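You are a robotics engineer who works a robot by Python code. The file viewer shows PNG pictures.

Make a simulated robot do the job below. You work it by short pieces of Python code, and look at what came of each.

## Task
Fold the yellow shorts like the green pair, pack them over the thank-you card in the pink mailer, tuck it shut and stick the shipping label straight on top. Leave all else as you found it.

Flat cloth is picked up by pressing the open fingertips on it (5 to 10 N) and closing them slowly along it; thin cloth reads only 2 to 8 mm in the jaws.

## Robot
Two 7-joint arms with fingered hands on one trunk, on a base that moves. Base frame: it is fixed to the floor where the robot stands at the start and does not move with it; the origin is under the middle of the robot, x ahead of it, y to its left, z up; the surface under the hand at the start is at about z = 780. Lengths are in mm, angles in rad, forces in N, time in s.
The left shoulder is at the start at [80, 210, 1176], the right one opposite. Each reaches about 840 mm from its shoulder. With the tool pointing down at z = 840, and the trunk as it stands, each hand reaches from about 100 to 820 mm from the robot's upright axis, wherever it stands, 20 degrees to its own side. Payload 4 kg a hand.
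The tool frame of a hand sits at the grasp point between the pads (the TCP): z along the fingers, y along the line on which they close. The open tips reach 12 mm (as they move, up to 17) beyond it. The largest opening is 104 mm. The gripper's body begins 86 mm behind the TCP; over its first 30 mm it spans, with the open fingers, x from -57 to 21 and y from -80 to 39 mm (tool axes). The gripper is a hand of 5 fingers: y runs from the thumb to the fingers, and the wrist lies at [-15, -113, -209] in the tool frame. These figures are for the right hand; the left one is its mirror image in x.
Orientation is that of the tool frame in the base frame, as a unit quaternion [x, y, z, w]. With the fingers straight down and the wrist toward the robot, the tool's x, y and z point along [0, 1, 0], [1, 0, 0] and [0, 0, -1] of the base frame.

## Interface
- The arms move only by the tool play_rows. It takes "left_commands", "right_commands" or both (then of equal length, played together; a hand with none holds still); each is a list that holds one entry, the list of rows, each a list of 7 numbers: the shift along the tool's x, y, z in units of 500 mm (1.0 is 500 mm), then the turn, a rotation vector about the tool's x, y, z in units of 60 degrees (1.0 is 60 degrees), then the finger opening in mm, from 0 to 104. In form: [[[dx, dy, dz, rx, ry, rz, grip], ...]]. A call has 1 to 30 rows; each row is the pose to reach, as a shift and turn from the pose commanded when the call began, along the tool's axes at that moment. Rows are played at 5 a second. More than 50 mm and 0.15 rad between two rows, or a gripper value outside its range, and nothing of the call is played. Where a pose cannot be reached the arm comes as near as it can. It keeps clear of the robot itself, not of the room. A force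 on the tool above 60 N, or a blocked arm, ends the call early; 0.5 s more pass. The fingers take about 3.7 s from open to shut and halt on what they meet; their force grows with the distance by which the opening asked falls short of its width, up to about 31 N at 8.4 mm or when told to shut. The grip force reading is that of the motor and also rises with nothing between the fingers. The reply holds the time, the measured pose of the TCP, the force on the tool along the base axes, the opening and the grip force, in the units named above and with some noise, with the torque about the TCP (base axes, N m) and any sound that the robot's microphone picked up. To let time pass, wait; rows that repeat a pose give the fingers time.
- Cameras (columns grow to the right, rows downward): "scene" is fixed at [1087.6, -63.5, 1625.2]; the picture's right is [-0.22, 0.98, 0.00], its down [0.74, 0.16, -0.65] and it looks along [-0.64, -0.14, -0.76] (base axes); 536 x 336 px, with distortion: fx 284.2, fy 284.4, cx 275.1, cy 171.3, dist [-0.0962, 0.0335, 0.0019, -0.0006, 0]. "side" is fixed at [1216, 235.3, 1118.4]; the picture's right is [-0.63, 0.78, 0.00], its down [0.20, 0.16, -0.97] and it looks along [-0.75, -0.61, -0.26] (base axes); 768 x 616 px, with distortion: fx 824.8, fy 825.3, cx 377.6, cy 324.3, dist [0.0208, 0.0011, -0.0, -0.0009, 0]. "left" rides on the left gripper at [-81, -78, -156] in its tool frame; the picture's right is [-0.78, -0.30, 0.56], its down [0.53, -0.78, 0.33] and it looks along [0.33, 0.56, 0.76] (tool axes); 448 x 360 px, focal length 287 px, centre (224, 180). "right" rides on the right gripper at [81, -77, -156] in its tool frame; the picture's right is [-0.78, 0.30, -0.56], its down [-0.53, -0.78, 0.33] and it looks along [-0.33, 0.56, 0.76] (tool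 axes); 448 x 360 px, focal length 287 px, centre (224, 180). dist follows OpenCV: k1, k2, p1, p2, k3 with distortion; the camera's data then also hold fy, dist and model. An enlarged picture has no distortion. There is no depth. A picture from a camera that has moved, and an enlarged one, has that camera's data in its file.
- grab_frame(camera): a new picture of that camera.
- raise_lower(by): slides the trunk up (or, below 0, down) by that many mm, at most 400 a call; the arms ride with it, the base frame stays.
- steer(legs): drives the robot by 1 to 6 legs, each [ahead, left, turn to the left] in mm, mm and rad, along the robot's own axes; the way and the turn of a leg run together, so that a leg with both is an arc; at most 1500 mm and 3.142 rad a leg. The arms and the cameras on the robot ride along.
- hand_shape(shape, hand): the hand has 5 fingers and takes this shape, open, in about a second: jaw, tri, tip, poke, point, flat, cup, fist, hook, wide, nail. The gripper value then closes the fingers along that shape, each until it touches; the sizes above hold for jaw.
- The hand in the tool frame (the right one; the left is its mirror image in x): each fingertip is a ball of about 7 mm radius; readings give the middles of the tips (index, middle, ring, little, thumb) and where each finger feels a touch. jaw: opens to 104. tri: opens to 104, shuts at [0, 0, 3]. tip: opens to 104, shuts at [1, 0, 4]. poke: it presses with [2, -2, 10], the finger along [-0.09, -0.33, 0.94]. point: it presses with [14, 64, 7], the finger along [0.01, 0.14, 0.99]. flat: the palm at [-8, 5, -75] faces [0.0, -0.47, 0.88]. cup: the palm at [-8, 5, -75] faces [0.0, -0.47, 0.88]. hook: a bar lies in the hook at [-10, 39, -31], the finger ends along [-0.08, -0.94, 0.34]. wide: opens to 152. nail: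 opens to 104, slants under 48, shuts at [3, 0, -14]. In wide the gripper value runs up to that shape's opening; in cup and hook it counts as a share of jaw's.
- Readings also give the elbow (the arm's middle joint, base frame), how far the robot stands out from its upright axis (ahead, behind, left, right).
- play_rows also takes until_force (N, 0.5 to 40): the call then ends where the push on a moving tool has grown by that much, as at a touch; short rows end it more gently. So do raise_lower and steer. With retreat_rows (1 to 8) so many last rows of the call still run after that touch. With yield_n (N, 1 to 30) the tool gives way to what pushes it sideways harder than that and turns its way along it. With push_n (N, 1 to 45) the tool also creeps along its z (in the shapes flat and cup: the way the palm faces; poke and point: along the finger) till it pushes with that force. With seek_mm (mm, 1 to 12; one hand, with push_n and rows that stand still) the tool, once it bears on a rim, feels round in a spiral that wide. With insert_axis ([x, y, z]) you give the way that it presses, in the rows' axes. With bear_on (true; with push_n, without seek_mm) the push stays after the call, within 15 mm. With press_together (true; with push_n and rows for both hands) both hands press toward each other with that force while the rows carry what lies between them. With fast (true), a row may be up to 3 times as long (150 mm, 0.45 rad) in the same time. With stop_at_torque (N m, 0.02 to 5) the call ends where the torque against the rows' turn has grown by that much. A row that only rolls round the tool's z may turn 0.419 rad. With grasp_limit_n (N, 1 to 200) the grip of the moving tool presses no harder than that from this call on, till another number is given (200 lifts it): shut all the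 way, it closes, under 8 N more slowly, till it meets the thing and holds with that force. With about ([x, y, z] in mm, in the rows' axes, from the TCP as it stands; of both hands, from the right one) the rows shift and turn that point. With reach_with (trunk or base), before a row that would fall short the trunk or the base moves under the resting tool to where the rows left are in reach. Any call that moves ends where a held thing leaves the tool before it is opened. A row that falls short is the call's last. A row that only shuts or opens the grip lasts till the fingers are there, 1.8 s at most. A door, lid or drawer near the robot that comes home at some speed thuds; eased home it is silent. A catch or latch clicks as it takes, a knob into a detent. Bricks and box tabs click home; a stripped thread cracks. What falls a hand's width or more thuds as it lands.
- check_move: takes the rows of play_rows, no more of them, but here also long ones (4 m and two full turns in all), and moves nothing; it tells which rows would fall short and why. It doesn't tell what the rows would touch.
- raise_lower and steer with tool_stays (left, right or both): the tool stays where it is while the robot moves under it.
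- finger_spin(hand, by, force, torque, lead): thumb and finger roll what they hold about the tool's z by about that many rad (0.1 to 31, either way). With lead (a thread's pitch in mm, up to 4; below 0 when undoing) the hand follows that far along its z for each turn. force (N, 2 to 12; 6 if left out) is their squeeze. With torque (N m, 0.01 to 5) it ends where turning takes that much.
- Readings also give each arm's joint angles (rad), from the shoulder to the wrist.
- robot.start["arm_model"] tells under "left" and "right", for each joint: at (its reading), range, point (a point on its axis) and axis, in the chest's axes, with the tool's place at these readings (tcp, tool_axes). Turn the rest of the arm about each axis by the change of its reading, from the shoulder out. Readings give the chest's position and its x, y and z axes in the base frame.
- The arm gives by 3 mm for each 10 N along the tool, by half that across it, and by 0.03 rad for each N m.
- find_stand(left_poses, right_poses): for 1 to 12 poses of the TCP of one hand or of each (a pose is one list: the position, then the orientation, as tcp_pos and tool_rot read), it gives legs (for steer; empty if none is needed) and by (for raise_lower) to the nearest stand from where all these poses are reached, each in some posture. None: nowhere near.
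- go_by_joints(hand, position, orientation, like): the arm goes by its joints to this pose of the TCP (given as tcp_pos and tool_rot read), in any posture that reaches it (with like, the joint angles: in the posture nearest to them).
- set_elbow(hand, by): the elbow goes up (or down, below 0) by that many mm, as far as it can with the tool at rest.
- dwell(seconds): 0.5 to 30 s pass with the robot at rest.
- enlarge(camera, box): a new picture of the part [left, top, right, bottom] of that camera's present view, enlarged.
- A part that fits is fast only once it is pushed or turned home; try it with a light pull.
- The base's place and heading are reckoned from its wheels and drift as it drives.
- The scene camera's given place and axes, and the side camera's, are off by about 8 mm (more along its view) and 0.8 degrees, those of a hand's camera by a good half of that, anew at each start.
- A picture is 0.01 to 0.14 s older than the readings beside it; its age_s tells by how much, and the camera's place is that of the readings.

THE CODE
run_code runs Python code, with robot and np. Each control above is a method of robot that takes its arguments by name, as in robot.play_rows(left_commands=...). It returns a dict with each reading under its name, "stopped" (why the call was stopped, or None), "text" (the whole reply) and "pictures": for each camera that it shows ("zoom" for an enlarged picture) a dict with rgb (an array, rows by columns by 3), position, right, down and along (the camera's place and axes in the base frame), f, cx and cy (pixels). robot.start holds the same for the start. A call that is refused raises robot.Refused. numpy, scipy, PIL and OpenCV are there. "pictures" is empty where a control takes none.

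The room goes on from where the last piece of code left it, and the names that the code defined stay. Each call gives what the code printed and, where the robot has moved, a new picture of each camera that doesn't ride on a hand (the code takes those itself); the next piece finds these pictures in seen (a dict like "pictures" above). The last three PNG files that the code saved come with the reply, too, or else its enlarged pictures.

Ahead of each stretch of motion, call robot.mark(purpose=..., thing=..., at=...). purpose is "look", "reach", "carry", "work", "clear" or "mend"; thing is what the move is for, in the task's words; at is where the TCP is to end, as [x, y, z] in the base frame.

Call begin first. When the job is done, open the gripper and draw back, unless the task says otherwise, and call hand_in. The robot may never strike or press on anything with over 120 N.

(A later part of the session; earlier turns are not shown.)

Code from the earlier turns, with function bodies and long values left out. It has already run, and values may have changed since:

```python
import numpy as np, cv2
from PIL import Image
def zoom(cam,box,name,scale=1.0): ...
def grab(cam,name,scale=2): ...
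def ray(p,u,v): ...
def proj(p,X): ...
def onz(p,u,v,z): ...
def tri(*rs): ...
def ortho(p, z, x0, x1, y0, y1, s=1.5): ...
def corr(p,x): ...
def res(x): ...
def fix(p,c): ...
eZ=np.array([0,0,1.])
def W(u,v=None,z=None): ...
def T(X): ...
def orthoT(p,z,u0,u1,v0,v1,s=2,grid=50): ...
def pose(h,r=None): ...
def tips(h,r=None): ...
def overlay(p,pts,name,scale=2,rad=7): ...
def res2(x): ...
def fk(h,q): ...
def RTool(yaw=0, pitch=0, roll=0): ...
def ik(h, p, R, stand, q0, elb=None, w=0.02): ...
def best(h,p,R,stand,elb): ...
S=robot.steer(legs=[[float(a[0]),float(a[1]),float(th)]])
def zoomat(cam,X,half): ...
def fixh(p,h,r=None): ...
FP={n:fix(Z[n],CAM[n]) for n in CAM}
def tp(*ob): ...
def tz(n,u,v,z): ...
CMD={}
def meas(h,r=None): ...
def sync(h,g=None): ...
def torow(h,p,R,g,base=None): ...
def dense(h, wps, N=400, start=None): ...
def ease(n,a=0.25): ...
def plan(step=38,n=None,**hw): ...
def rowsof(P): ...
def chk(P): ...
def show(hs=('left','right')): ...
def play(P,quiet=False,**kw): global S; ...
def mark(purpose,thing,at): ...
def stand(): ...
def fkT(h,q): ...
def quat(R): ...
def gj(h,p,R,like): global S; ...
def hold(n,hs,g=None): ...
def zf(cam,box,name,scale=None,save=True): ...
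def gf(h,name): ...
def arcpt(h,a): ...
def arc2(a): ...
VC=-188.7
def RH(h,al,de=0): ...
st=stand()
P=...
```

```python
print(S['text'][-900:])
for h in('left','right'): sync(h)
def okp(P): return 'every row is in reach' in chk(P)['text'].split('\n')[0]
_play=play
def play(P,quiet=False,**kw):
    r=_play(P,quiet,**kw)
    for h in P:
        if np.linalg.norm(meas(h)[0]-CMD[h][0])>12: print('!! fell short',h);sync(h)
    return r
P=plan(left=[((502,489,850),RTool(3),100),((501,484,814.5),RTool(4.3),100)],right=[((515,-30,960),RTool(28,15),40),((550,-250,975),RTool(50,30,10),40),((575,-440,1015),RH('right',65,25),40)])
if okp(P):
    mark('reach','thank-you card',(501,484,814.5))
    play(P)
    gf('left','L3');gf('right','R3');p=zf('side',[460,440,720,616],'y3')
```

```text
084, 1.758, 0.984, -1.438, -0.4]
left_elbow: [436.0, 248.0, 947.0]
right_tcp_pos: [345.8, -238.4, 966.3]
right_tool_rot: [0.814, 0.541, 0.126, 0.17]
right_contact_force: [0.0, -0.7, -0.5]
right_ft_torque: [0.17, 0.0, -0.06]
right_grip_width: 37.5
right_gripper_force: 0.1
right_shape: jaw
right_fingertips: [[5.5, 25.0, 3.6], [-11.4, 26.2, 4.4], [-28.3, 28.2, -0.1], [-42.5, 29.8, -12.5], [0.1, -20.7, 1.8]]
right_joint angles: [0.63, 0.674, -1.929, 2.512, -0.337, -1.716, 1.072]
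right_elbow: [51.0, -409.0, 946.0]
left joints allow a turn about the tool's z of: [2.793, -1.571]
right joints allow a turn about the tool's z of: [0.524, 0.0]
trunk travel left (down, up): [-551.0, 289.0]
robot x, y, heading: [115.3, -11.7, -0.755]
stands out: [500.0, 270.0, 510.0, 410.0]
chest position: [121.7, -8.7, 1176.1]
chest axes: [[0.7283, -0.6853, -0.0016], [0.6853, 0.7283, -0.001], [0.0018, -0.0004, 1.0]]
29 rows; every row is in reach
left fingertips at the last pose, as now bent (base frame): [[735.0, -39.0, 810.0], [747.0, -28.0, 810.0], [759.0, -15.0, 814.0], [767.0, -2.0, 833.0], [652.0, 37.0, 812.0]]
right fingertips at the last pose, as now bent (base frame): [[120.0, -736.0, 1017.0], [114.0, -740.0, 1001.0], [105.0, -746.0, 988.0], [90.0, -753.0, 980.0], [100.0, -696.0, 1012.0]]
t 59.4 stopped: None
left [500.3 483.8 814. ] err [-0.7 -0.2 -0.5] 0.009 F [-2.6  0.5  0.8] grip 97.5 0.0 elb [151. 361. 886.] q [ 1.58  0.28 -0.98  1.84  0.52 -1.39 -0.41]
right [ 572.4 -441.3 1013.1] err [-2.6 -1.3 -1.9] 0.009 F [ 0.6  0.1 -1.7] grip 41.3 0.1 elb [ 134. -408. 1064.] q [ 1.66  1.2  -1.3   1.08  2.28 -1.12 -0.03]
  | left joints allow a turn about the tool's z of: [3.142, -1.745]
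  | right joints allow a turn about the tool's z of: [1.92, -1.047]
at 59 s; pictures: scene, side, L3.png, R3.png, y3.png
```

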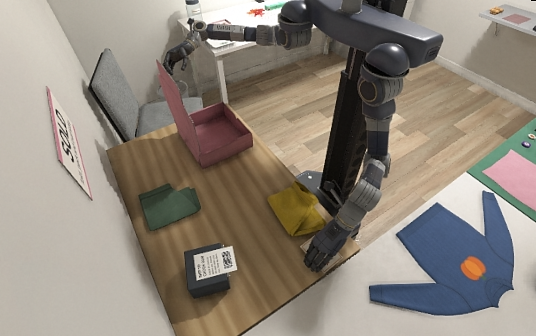

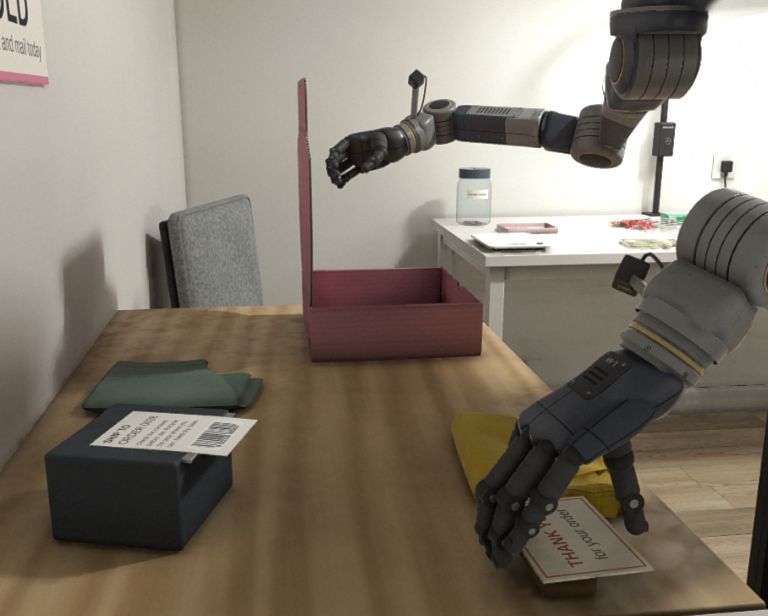

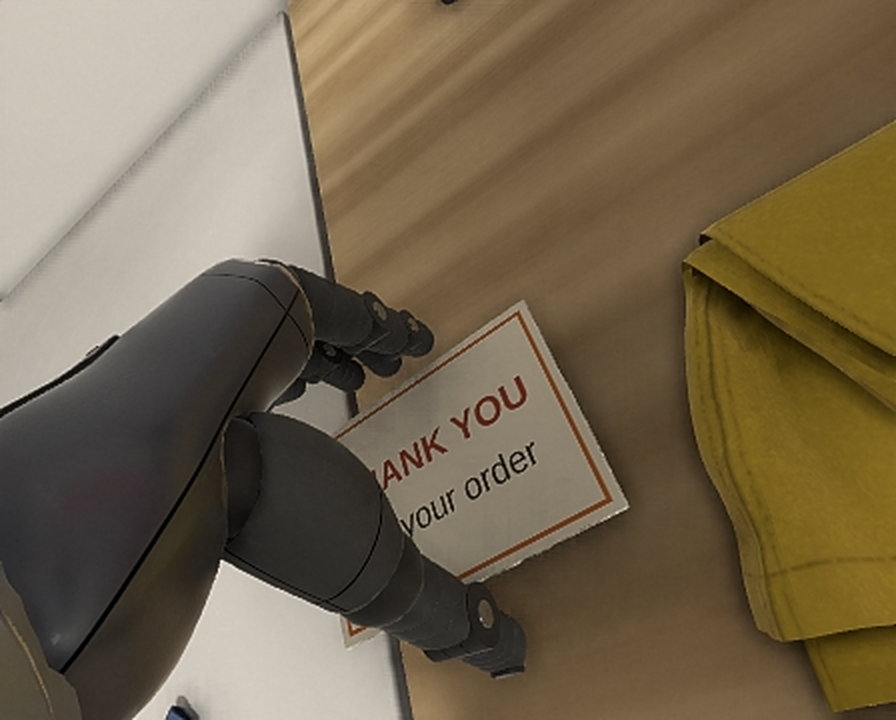

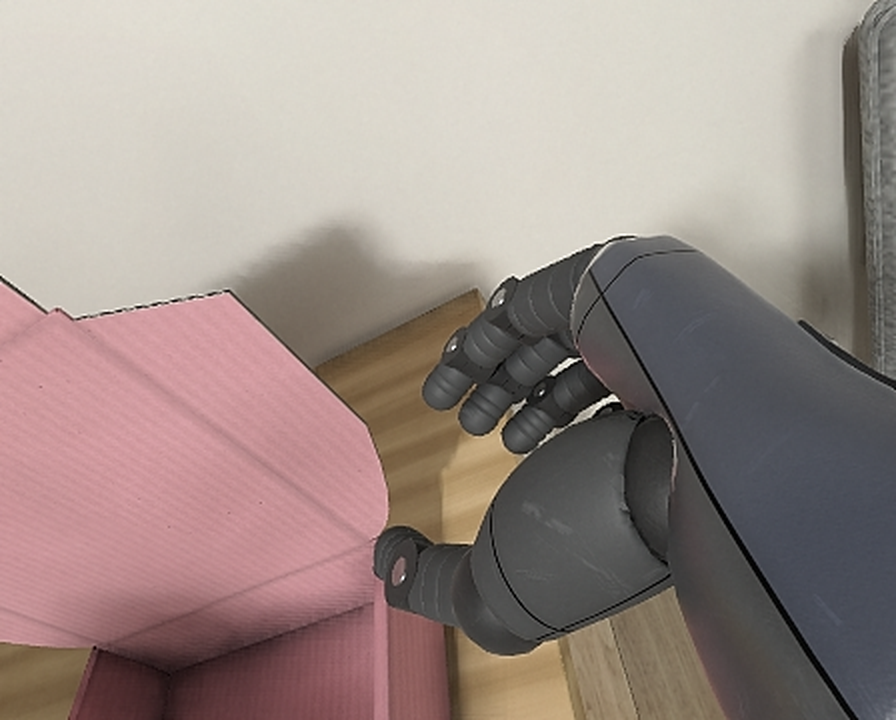

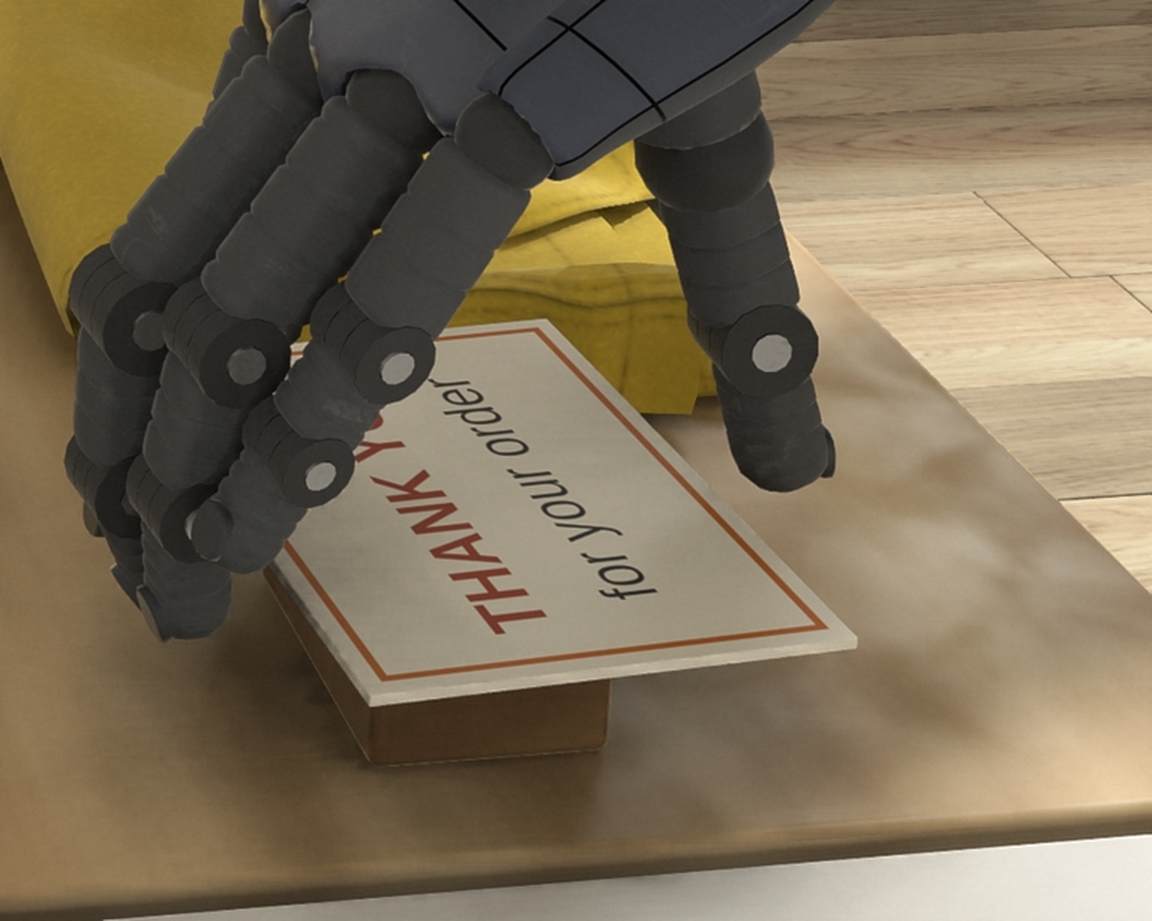

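```python
mark('reach','thank-you card',(501,484,814))
p0=CMD['left'][0].copy()
play({'left':[(p0+[0,0,-0.5],RTool(4.3),g) for g in (92,86,80,74,68,66,66,66)]},grasp_limit_n=7)
print(S['left_fingertips']);print([l for l in S['text'].split('\n') if 'touch' in l])
if 72<S['left_grip_width']<84:
    mark('carry','thank-you card',(545,-188,797))
    play(plan(n=5,left=[((501,482,850),None,66)]))
gf('left','L3');p=zf('side',[460,400,720,616],'y3')
```

```text
t 62.2 stopped: None
left [500.3 483.8 814.1] err [-0.7 -0.2  0.1] 0.009 F [-2.6  0.5  0.8] grip 79.4 6.8 elb [151. 361. 886.] q [ 1.58  0.28 -0.98  1.84  0.52 -1.39 -0.41]
  | left_touch: [[-6.3, 42.6, 2.0], [11.2, 42.4, 3.7], [27.0, 41.9, 1.6], -, [-0.2, -37.3, 2.7]]
  | left joints allow a turn about the tool's z of: [3.142, -1.745]
[[-6.8, 50.4, 5.1], [11.0, 47.7, 3.8], [26.8, 47.7, -0.5], [43.9, 45.8, -14.4], [0.1, -43.1, 2.7]]
['left_touch: [[-6.3, 42.6, 2.0], [11.2, 42.4, 3.7], [27.0, 41.9, 1.6], -, [-0.2, -37.3, 2.7]]']
t 63.7 stopped: None
left [500.8 481.5 849.6] err [-0.2 -0.5 -0.4] 0.009 F [-0.5  1.8 -1.1] grip 79.4 6.3 elb [157. 386. 893.] q [ 1.52  0.37 -0.95  1.9   0.56 -1.48 -0.31]
  | left_touch: [[-6.4, 42.4, 1.8], [10.9, 43.1, 3.9], [27.4, 42.0, 2.6], -, [-0.7, -37.0, 2.7]]
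  | left joints allow a turn about the tool's z of: [3.142, -1.571]
at 64 s; pictures: scene, side, L3.png, y3.png
```

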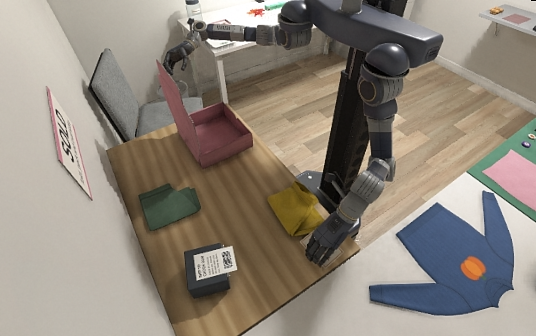

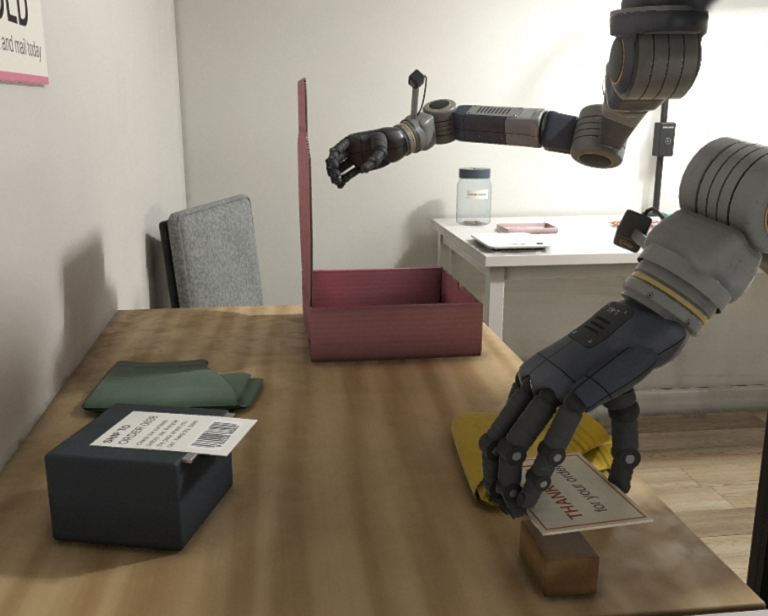

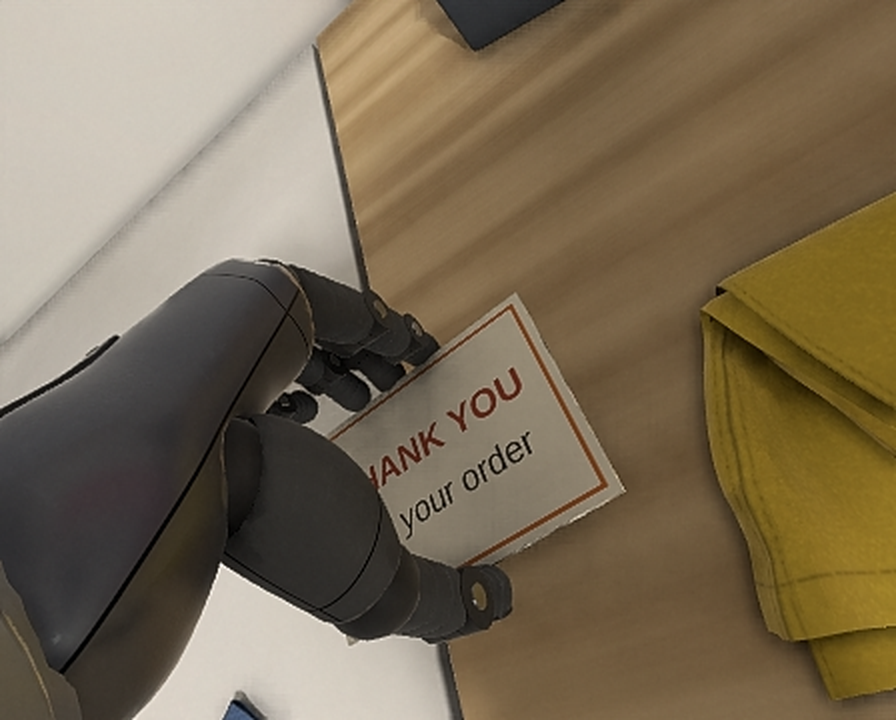

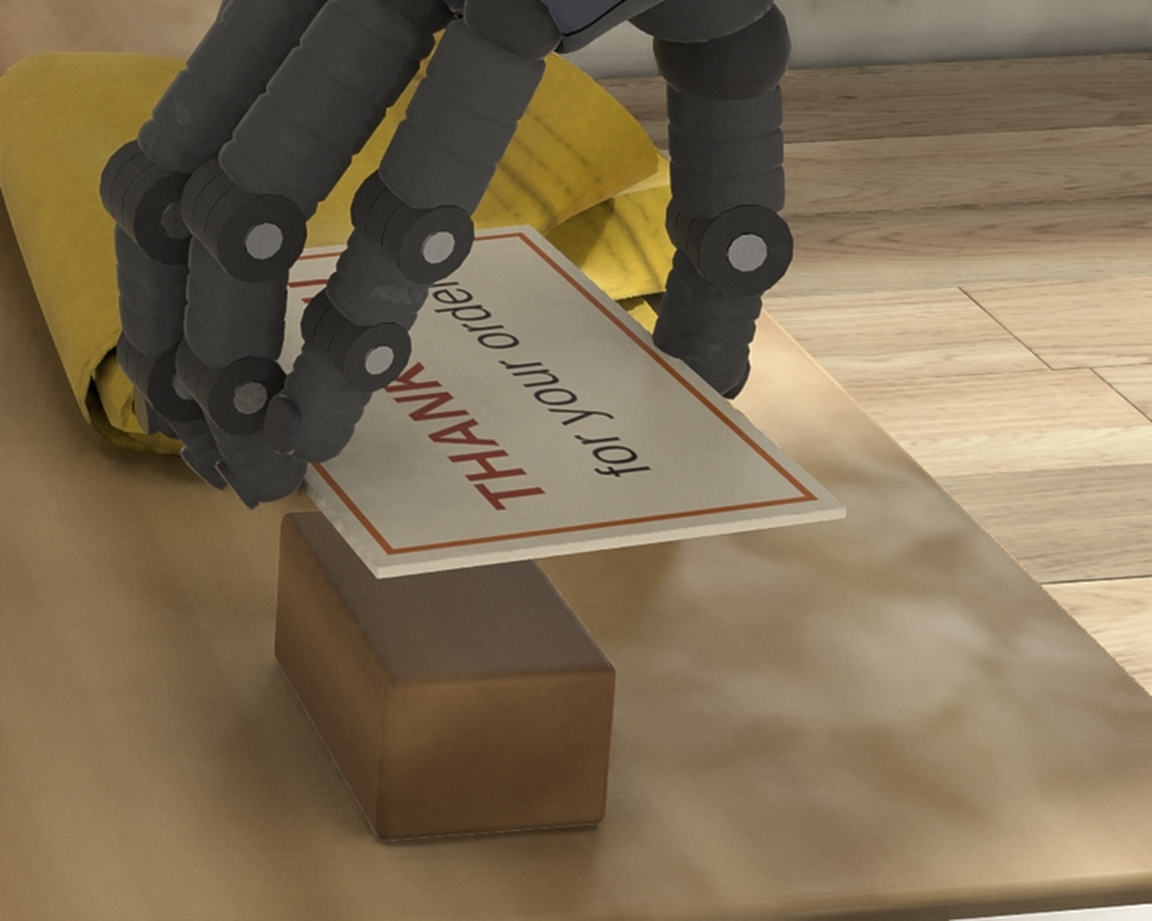

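```python
P=plan(left=[((535,340,885),RTool(2),66),((548,20,908),RTool(0),66),((545,-165,893),None,66),((543,-189,850),None,66),((543,-190,799),None,66)])
if okp(P):
    play(P)
    gf('left','L3');p=zf('scene',[185,95,275,170],'y2')
```

```text
25 rows; every row is in reach
left fingertips at the last pose, as now bent (base frame): [[292.0, -554.0, 792.0], [303.0, -541.0, 793.0], [314.0, -529.0, 797.0], [323.0, -516.0, 811.0], [229.0, -486.0, 794.0]]
t 69.9 stopped: None
left [ 545.1 -189.7  797.4] err [ 2.1  0.3 -1.6] 0.009 F [-1.6  0.  -1.3] grip 78.6 6.9 elb [ 361.  118. 1020.] q [-0.8   1.06 -0.94  0.64  0.15 -1.34  1.4 ]
  | left_touch: [[-5.9, 43.3, 1.5], [10.9, 42.6, 4.3], [27.8, 42.5, 3.3], -, [-1.8, -36.6, 3.6]]
  | left joints allow a turn about the tool's z of: [1.92, -0.349]
at 70 s; pictures: scene, side, L3.png, y2.png
```

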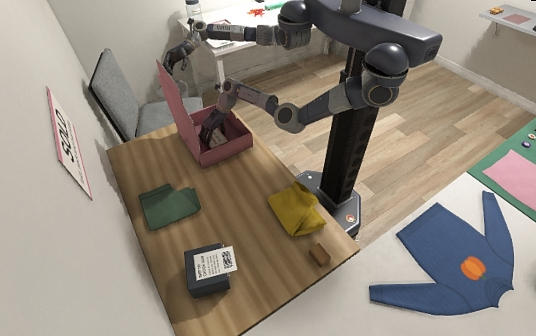

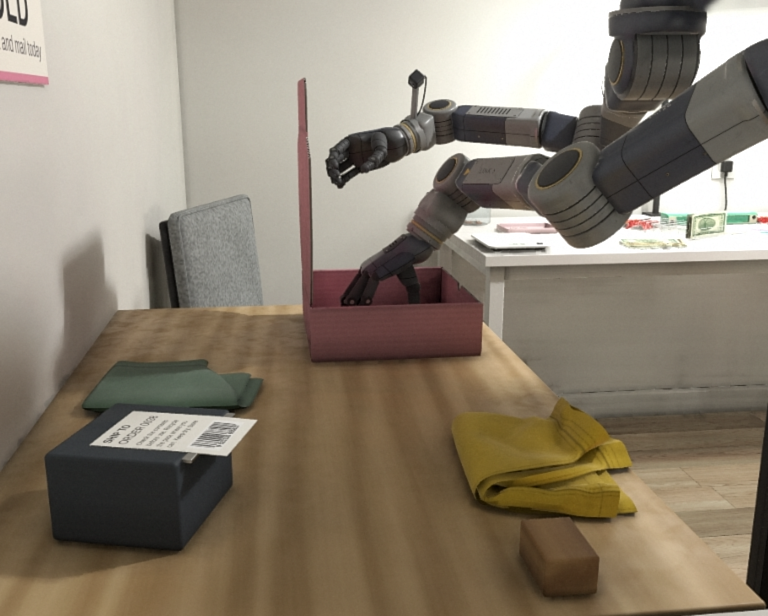

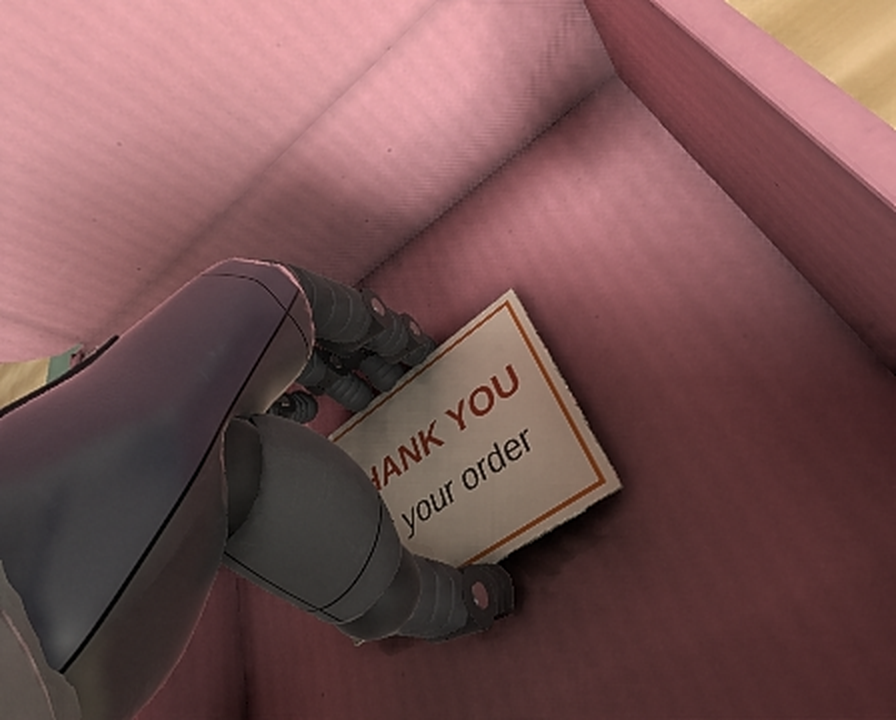

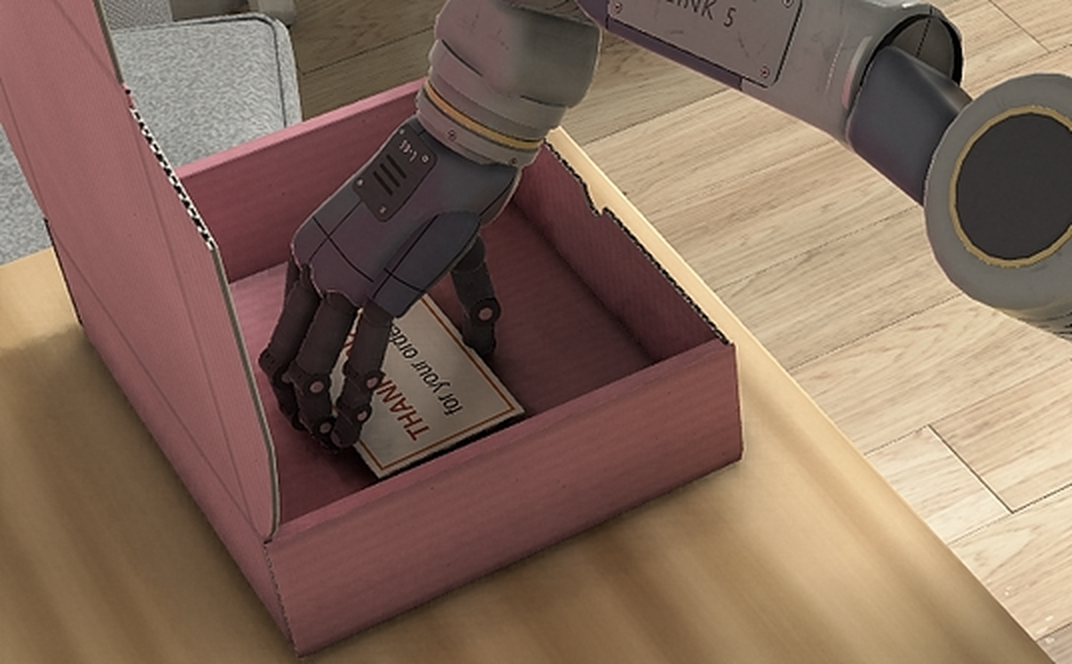

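```python
sync('left')
mark('clear','thank-you card',(545,-185,890))
p0=CMD['left'][0].copy()
play({'left':[(p0,CMD['left'][1],g) for g in (84,92)]},quiet=True,grasp_limit_n=200)
P=plan(left=[((545,-188,850),RTool(0),92),((545,-150,895),None,80),((540,20,900),None,60),((526,255,865),RTool(-5,-6),42),((521,292,822),RTool(-5.7,-8),38)])
if okp(P):
    mark('reach','yellow shorts',(521,292,822))
    play(P)
    gf('left','L3');p=zf('scene',[185,95,275,170],'y2');p=zf('side',[400,340,680,550],'y3')
```

```text
19 rows; every row is in reach
left fingertips at the last pose, as now bent (base frame): [[606.0, -195.0, 808.0], [621.0, -185.0, 808.0], [633.0, -175.0, 811.0], [644.0, -166.0, 828.0], [543.0, -111.0, 824.0]]
t 75.6 stopped: None
left [521.9 292.  820.2] err [ 0.9  0.  -1.8] 0.002 F [-0.8 -1.  -1.1] grip 38.9 0.1 elb [188. 375. 889.] q [ 1.13  0.32 -1.2   1.96  0.29 -1.55  0.09]
  | left joints allow a turn about the tool's z of: [3.491, -1.047]
at 76 s; pictures: scene, side, L3.png, y2.png, y3.png
```

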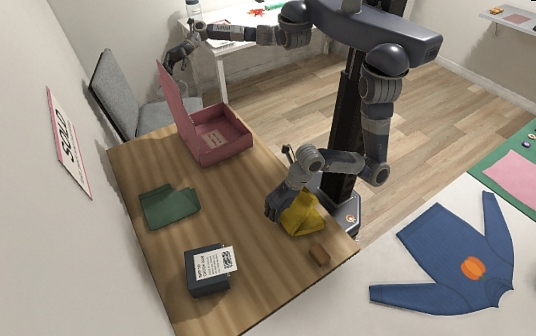

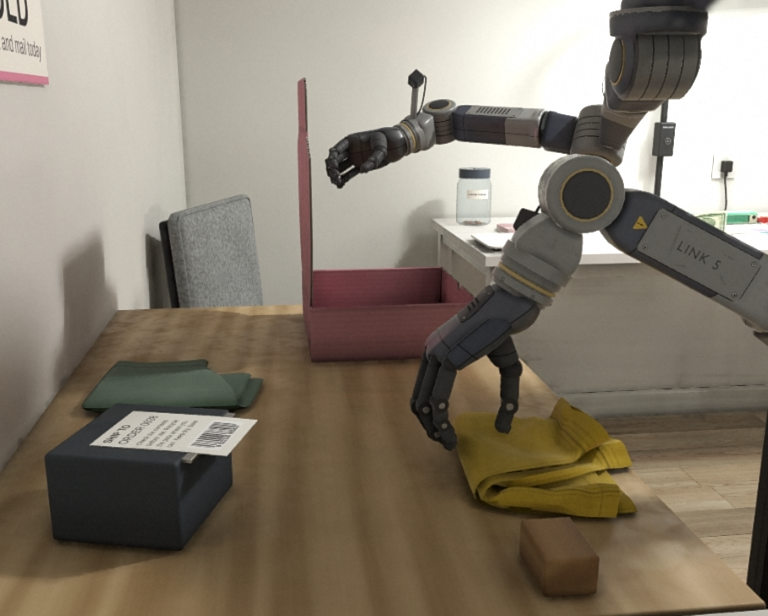

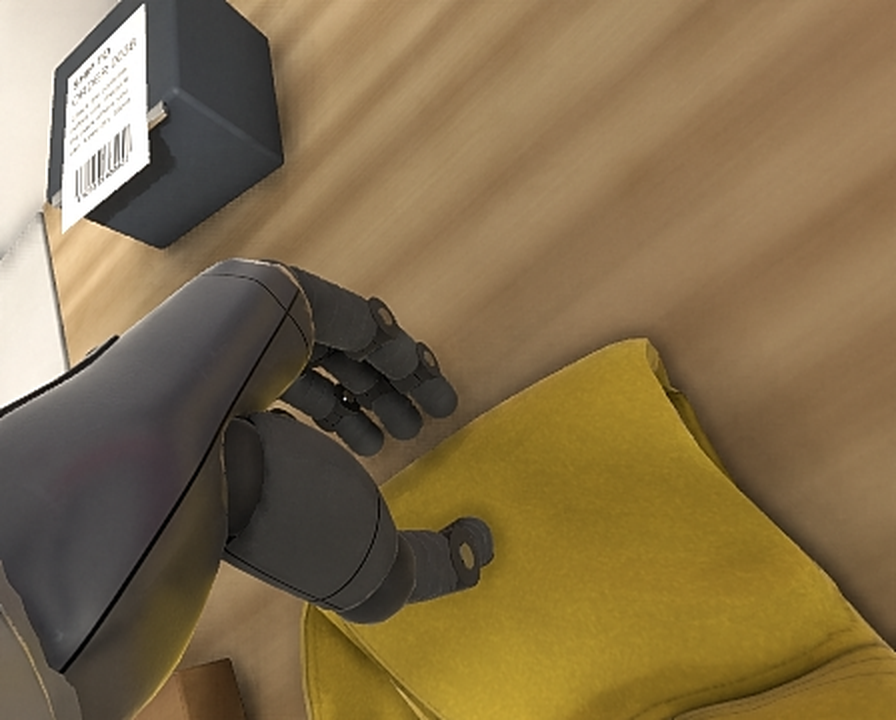

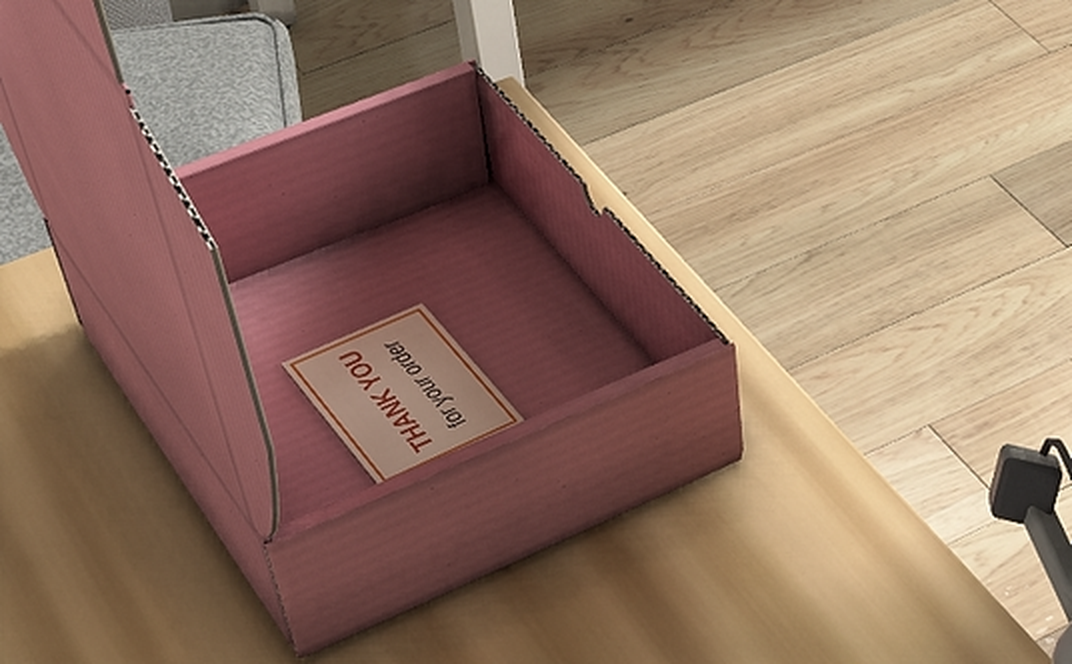

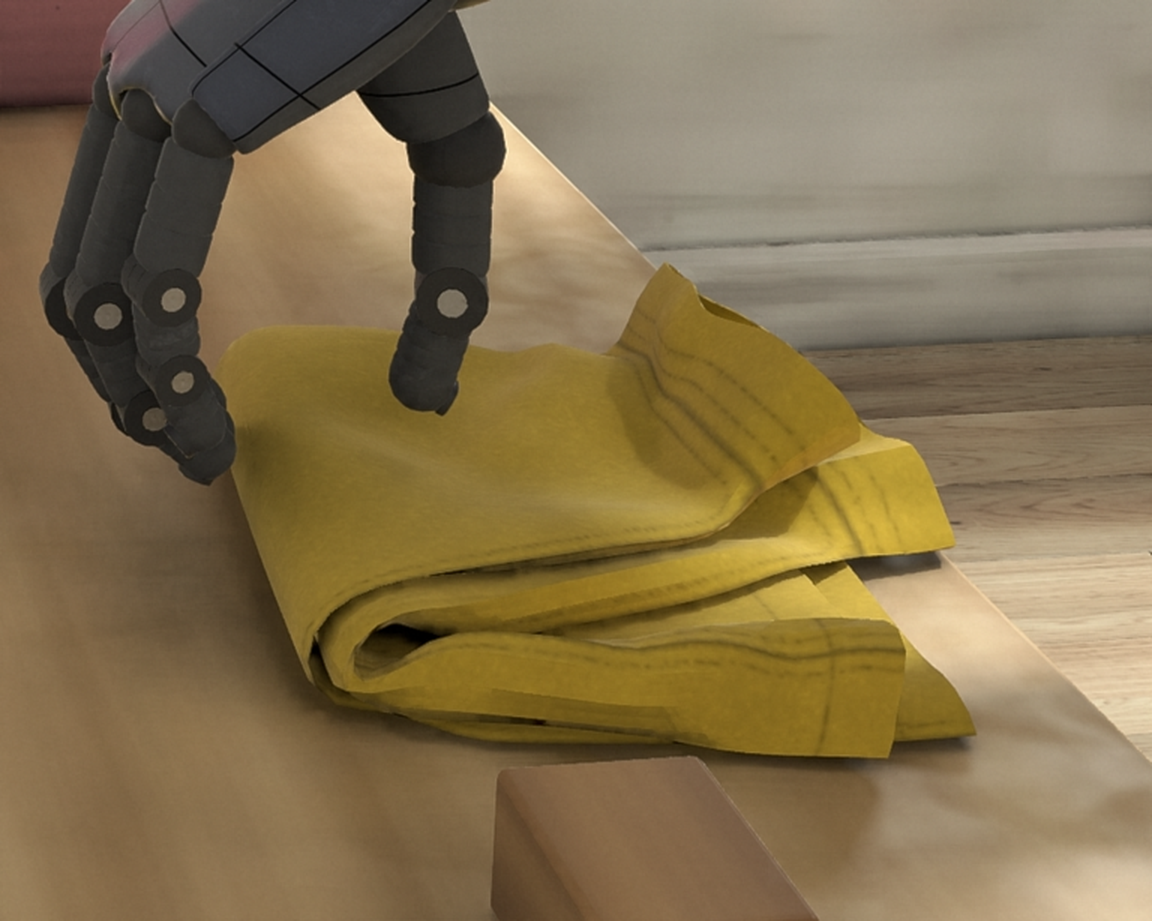

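```python
print(tz('L3',460,428,797),tz('L3',385,487,797),tz('L3',610,346,797))
sync('left')
mark('reach','yellow shorts',(522,292,797))
play(plan(step=12,left=[((522,292,800),RTool(-5.7,-8),38)]),quiet=True)
play(hold(5,('left',)),push_n=7)
p=zf('side',[400,340,680,550],'y4')
p0,R0=CMD['left'][:2];th0=p0+R0@[0,-26,3]
rows=[]
for i in range(1,14):
    g=max(0,38-3.8*i);k=min(1,i/8);R=RTool(-5.7,-8-8*k);ge=max(g,10)
    rows.append((th0-R@[0,-(ge/2+7),3],R,g))
mark('work','yellow shorts',rows[-1][0])
play({'left':rows},push_n=7)
print(S['left_fingertips'])
gf('left','L3');p=zf('side',[400,340,680,550],'y3')
```

```text
[539.7 289.2 797. ] [539.7 330.5 797. ] [529.1 225.4 797. ]
t 78.0 stopped: None
left [522.  291.9 795.1] err [-0.  -0.1 -4.9] 0.007 F [ 1.6 -0.1  8.2] grip 36.7 0.2 elb [172. 349. 882.] q [ 1.2   0.22 -1.24  1.91  0.22 -1.46  0.01]
  | left_touch: [[-10.6, 25.7, 12.5], -, -, -, -]
  | left joints allow a turn about the tool's z of: [3.491, -1.222]
t 81.1 stopped: None
left [508.1 293.7 796.1] err [-0.2  0.4  0.9] 0.008 F [1.3 0.  8.1] grip 10.0 30.8 elb [196. 380. 891.] q [ 1.08  0.34 -1.18  1.87  0.31 -1.61  0.11]
  | left_touch: [[-8.9, 15.6, 11.8], -, -, -, -]
  | left joints allow a turn about the tool's z of: [3.316, -1.047]
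[[-5.8, 14.6, 3.7], [9.8, 13.3, 3.8], [28.1, 10.0, 1.8], [43.3, 10.8, -12.3], [-4.1, -2.7, -0.5]]
at 81 s; pictures: scene, side, y4.png, L3.png, y3.png
```

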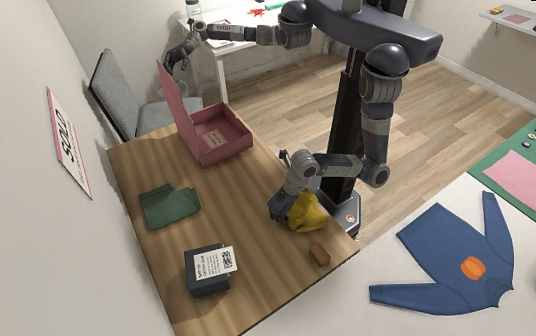

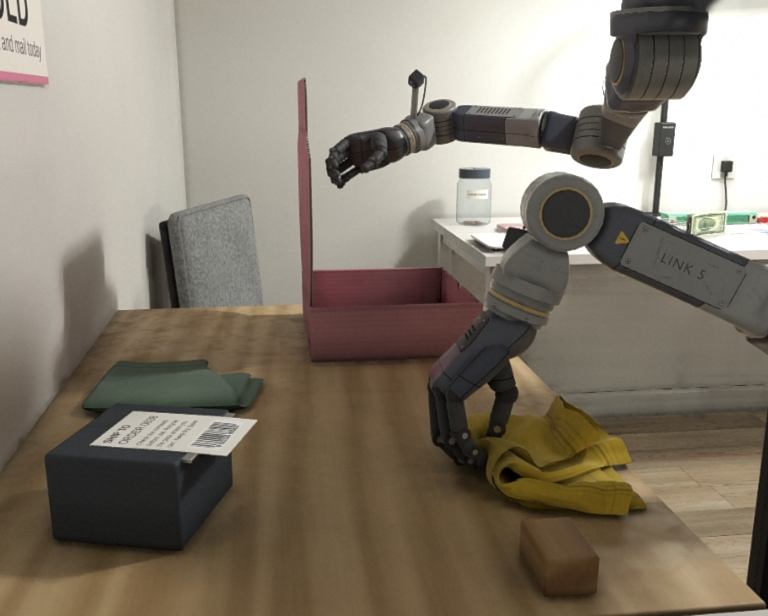

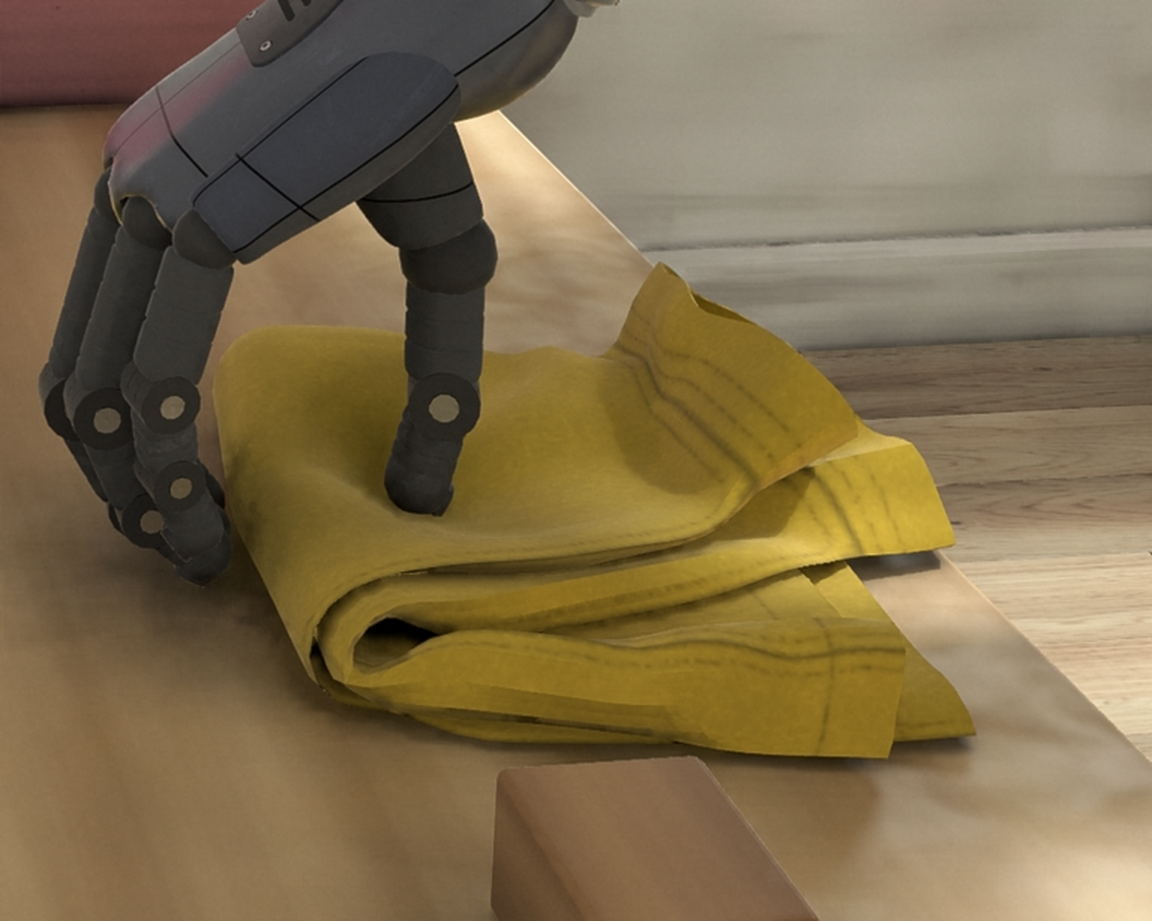

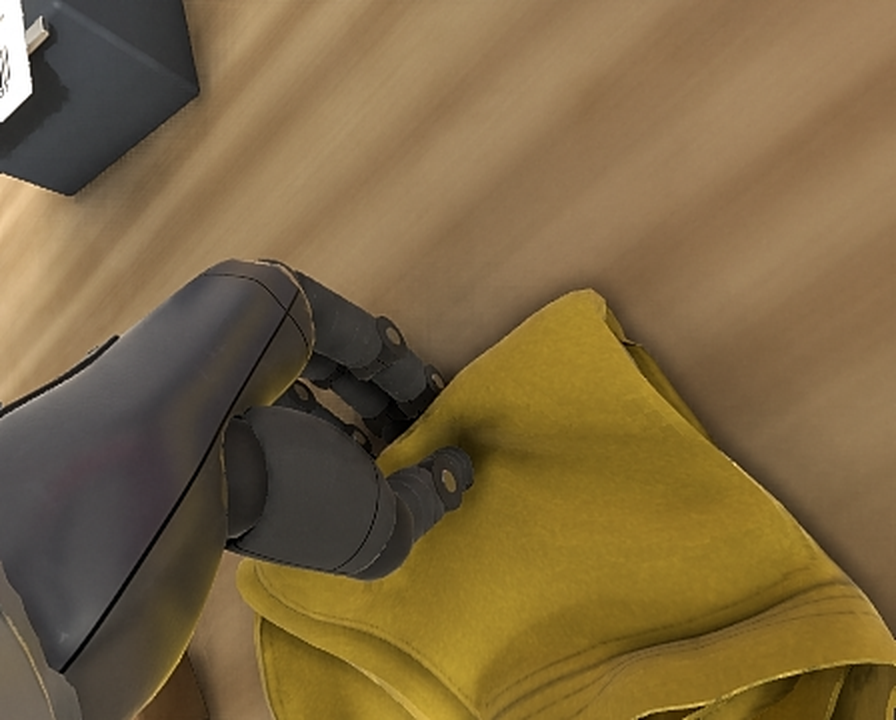

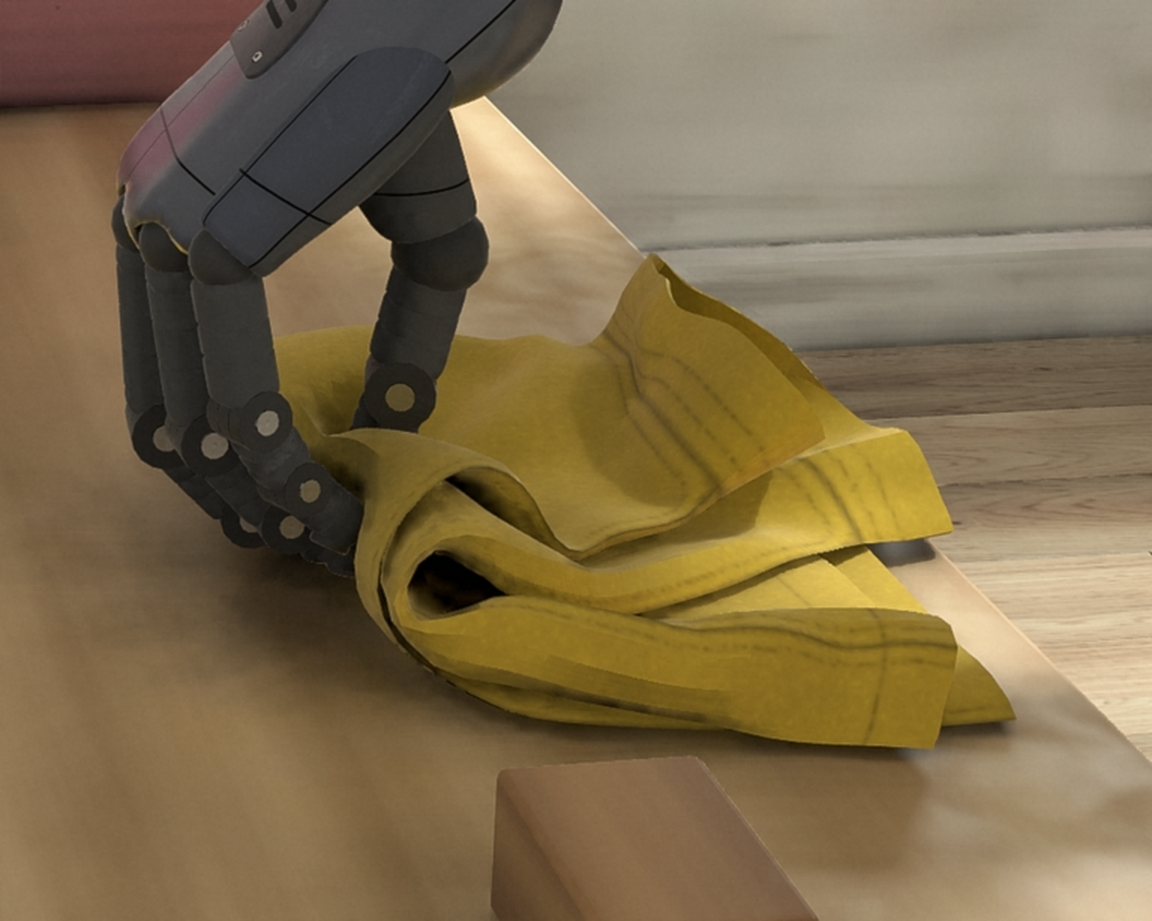

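```python
P=plan(step=26,left=[((503,290,850),RTool(-5.7,-16),0),((490,255,930),RTool(-4,-14),0),((492,130,1000),RTool(-3,-10),0)])
if okp(P):
    mark('carry','yellow shorts',(595,-188,812))
    play(P)
    gf('left','L3');p=zf('side',[340,160,660,440],'y3');p=zf('scene',[220,100,340,200],'y2')
```

```text
14 rows; every row is in reach
left fingertips at the last pose, as now bent (base frame): [[449.0, -264.0, 988.0], [460.0, -251.0, 988.0], [470.0, -236.0, 992.0], [483.0, -228.0, 1005.0], [439.0, -250.0, 995.0]]
t 85.4 stopped: None
left [492.5 129.  994.7] err [ 0.5 -1.  -5.3] 0.012 F [-0.1  0.5 -2.8] grip 7.3 31.1 elb [ 425.  416. 1085.] q [ 0.39  1.29 -1.18  2.01  0.96 -1.94  1.26]
  | left joints allow a turn about the tool's z of: [3.84, -1.92]
at 88 s; pictures: scene, side, L3.png, y3.png, y2.png
```

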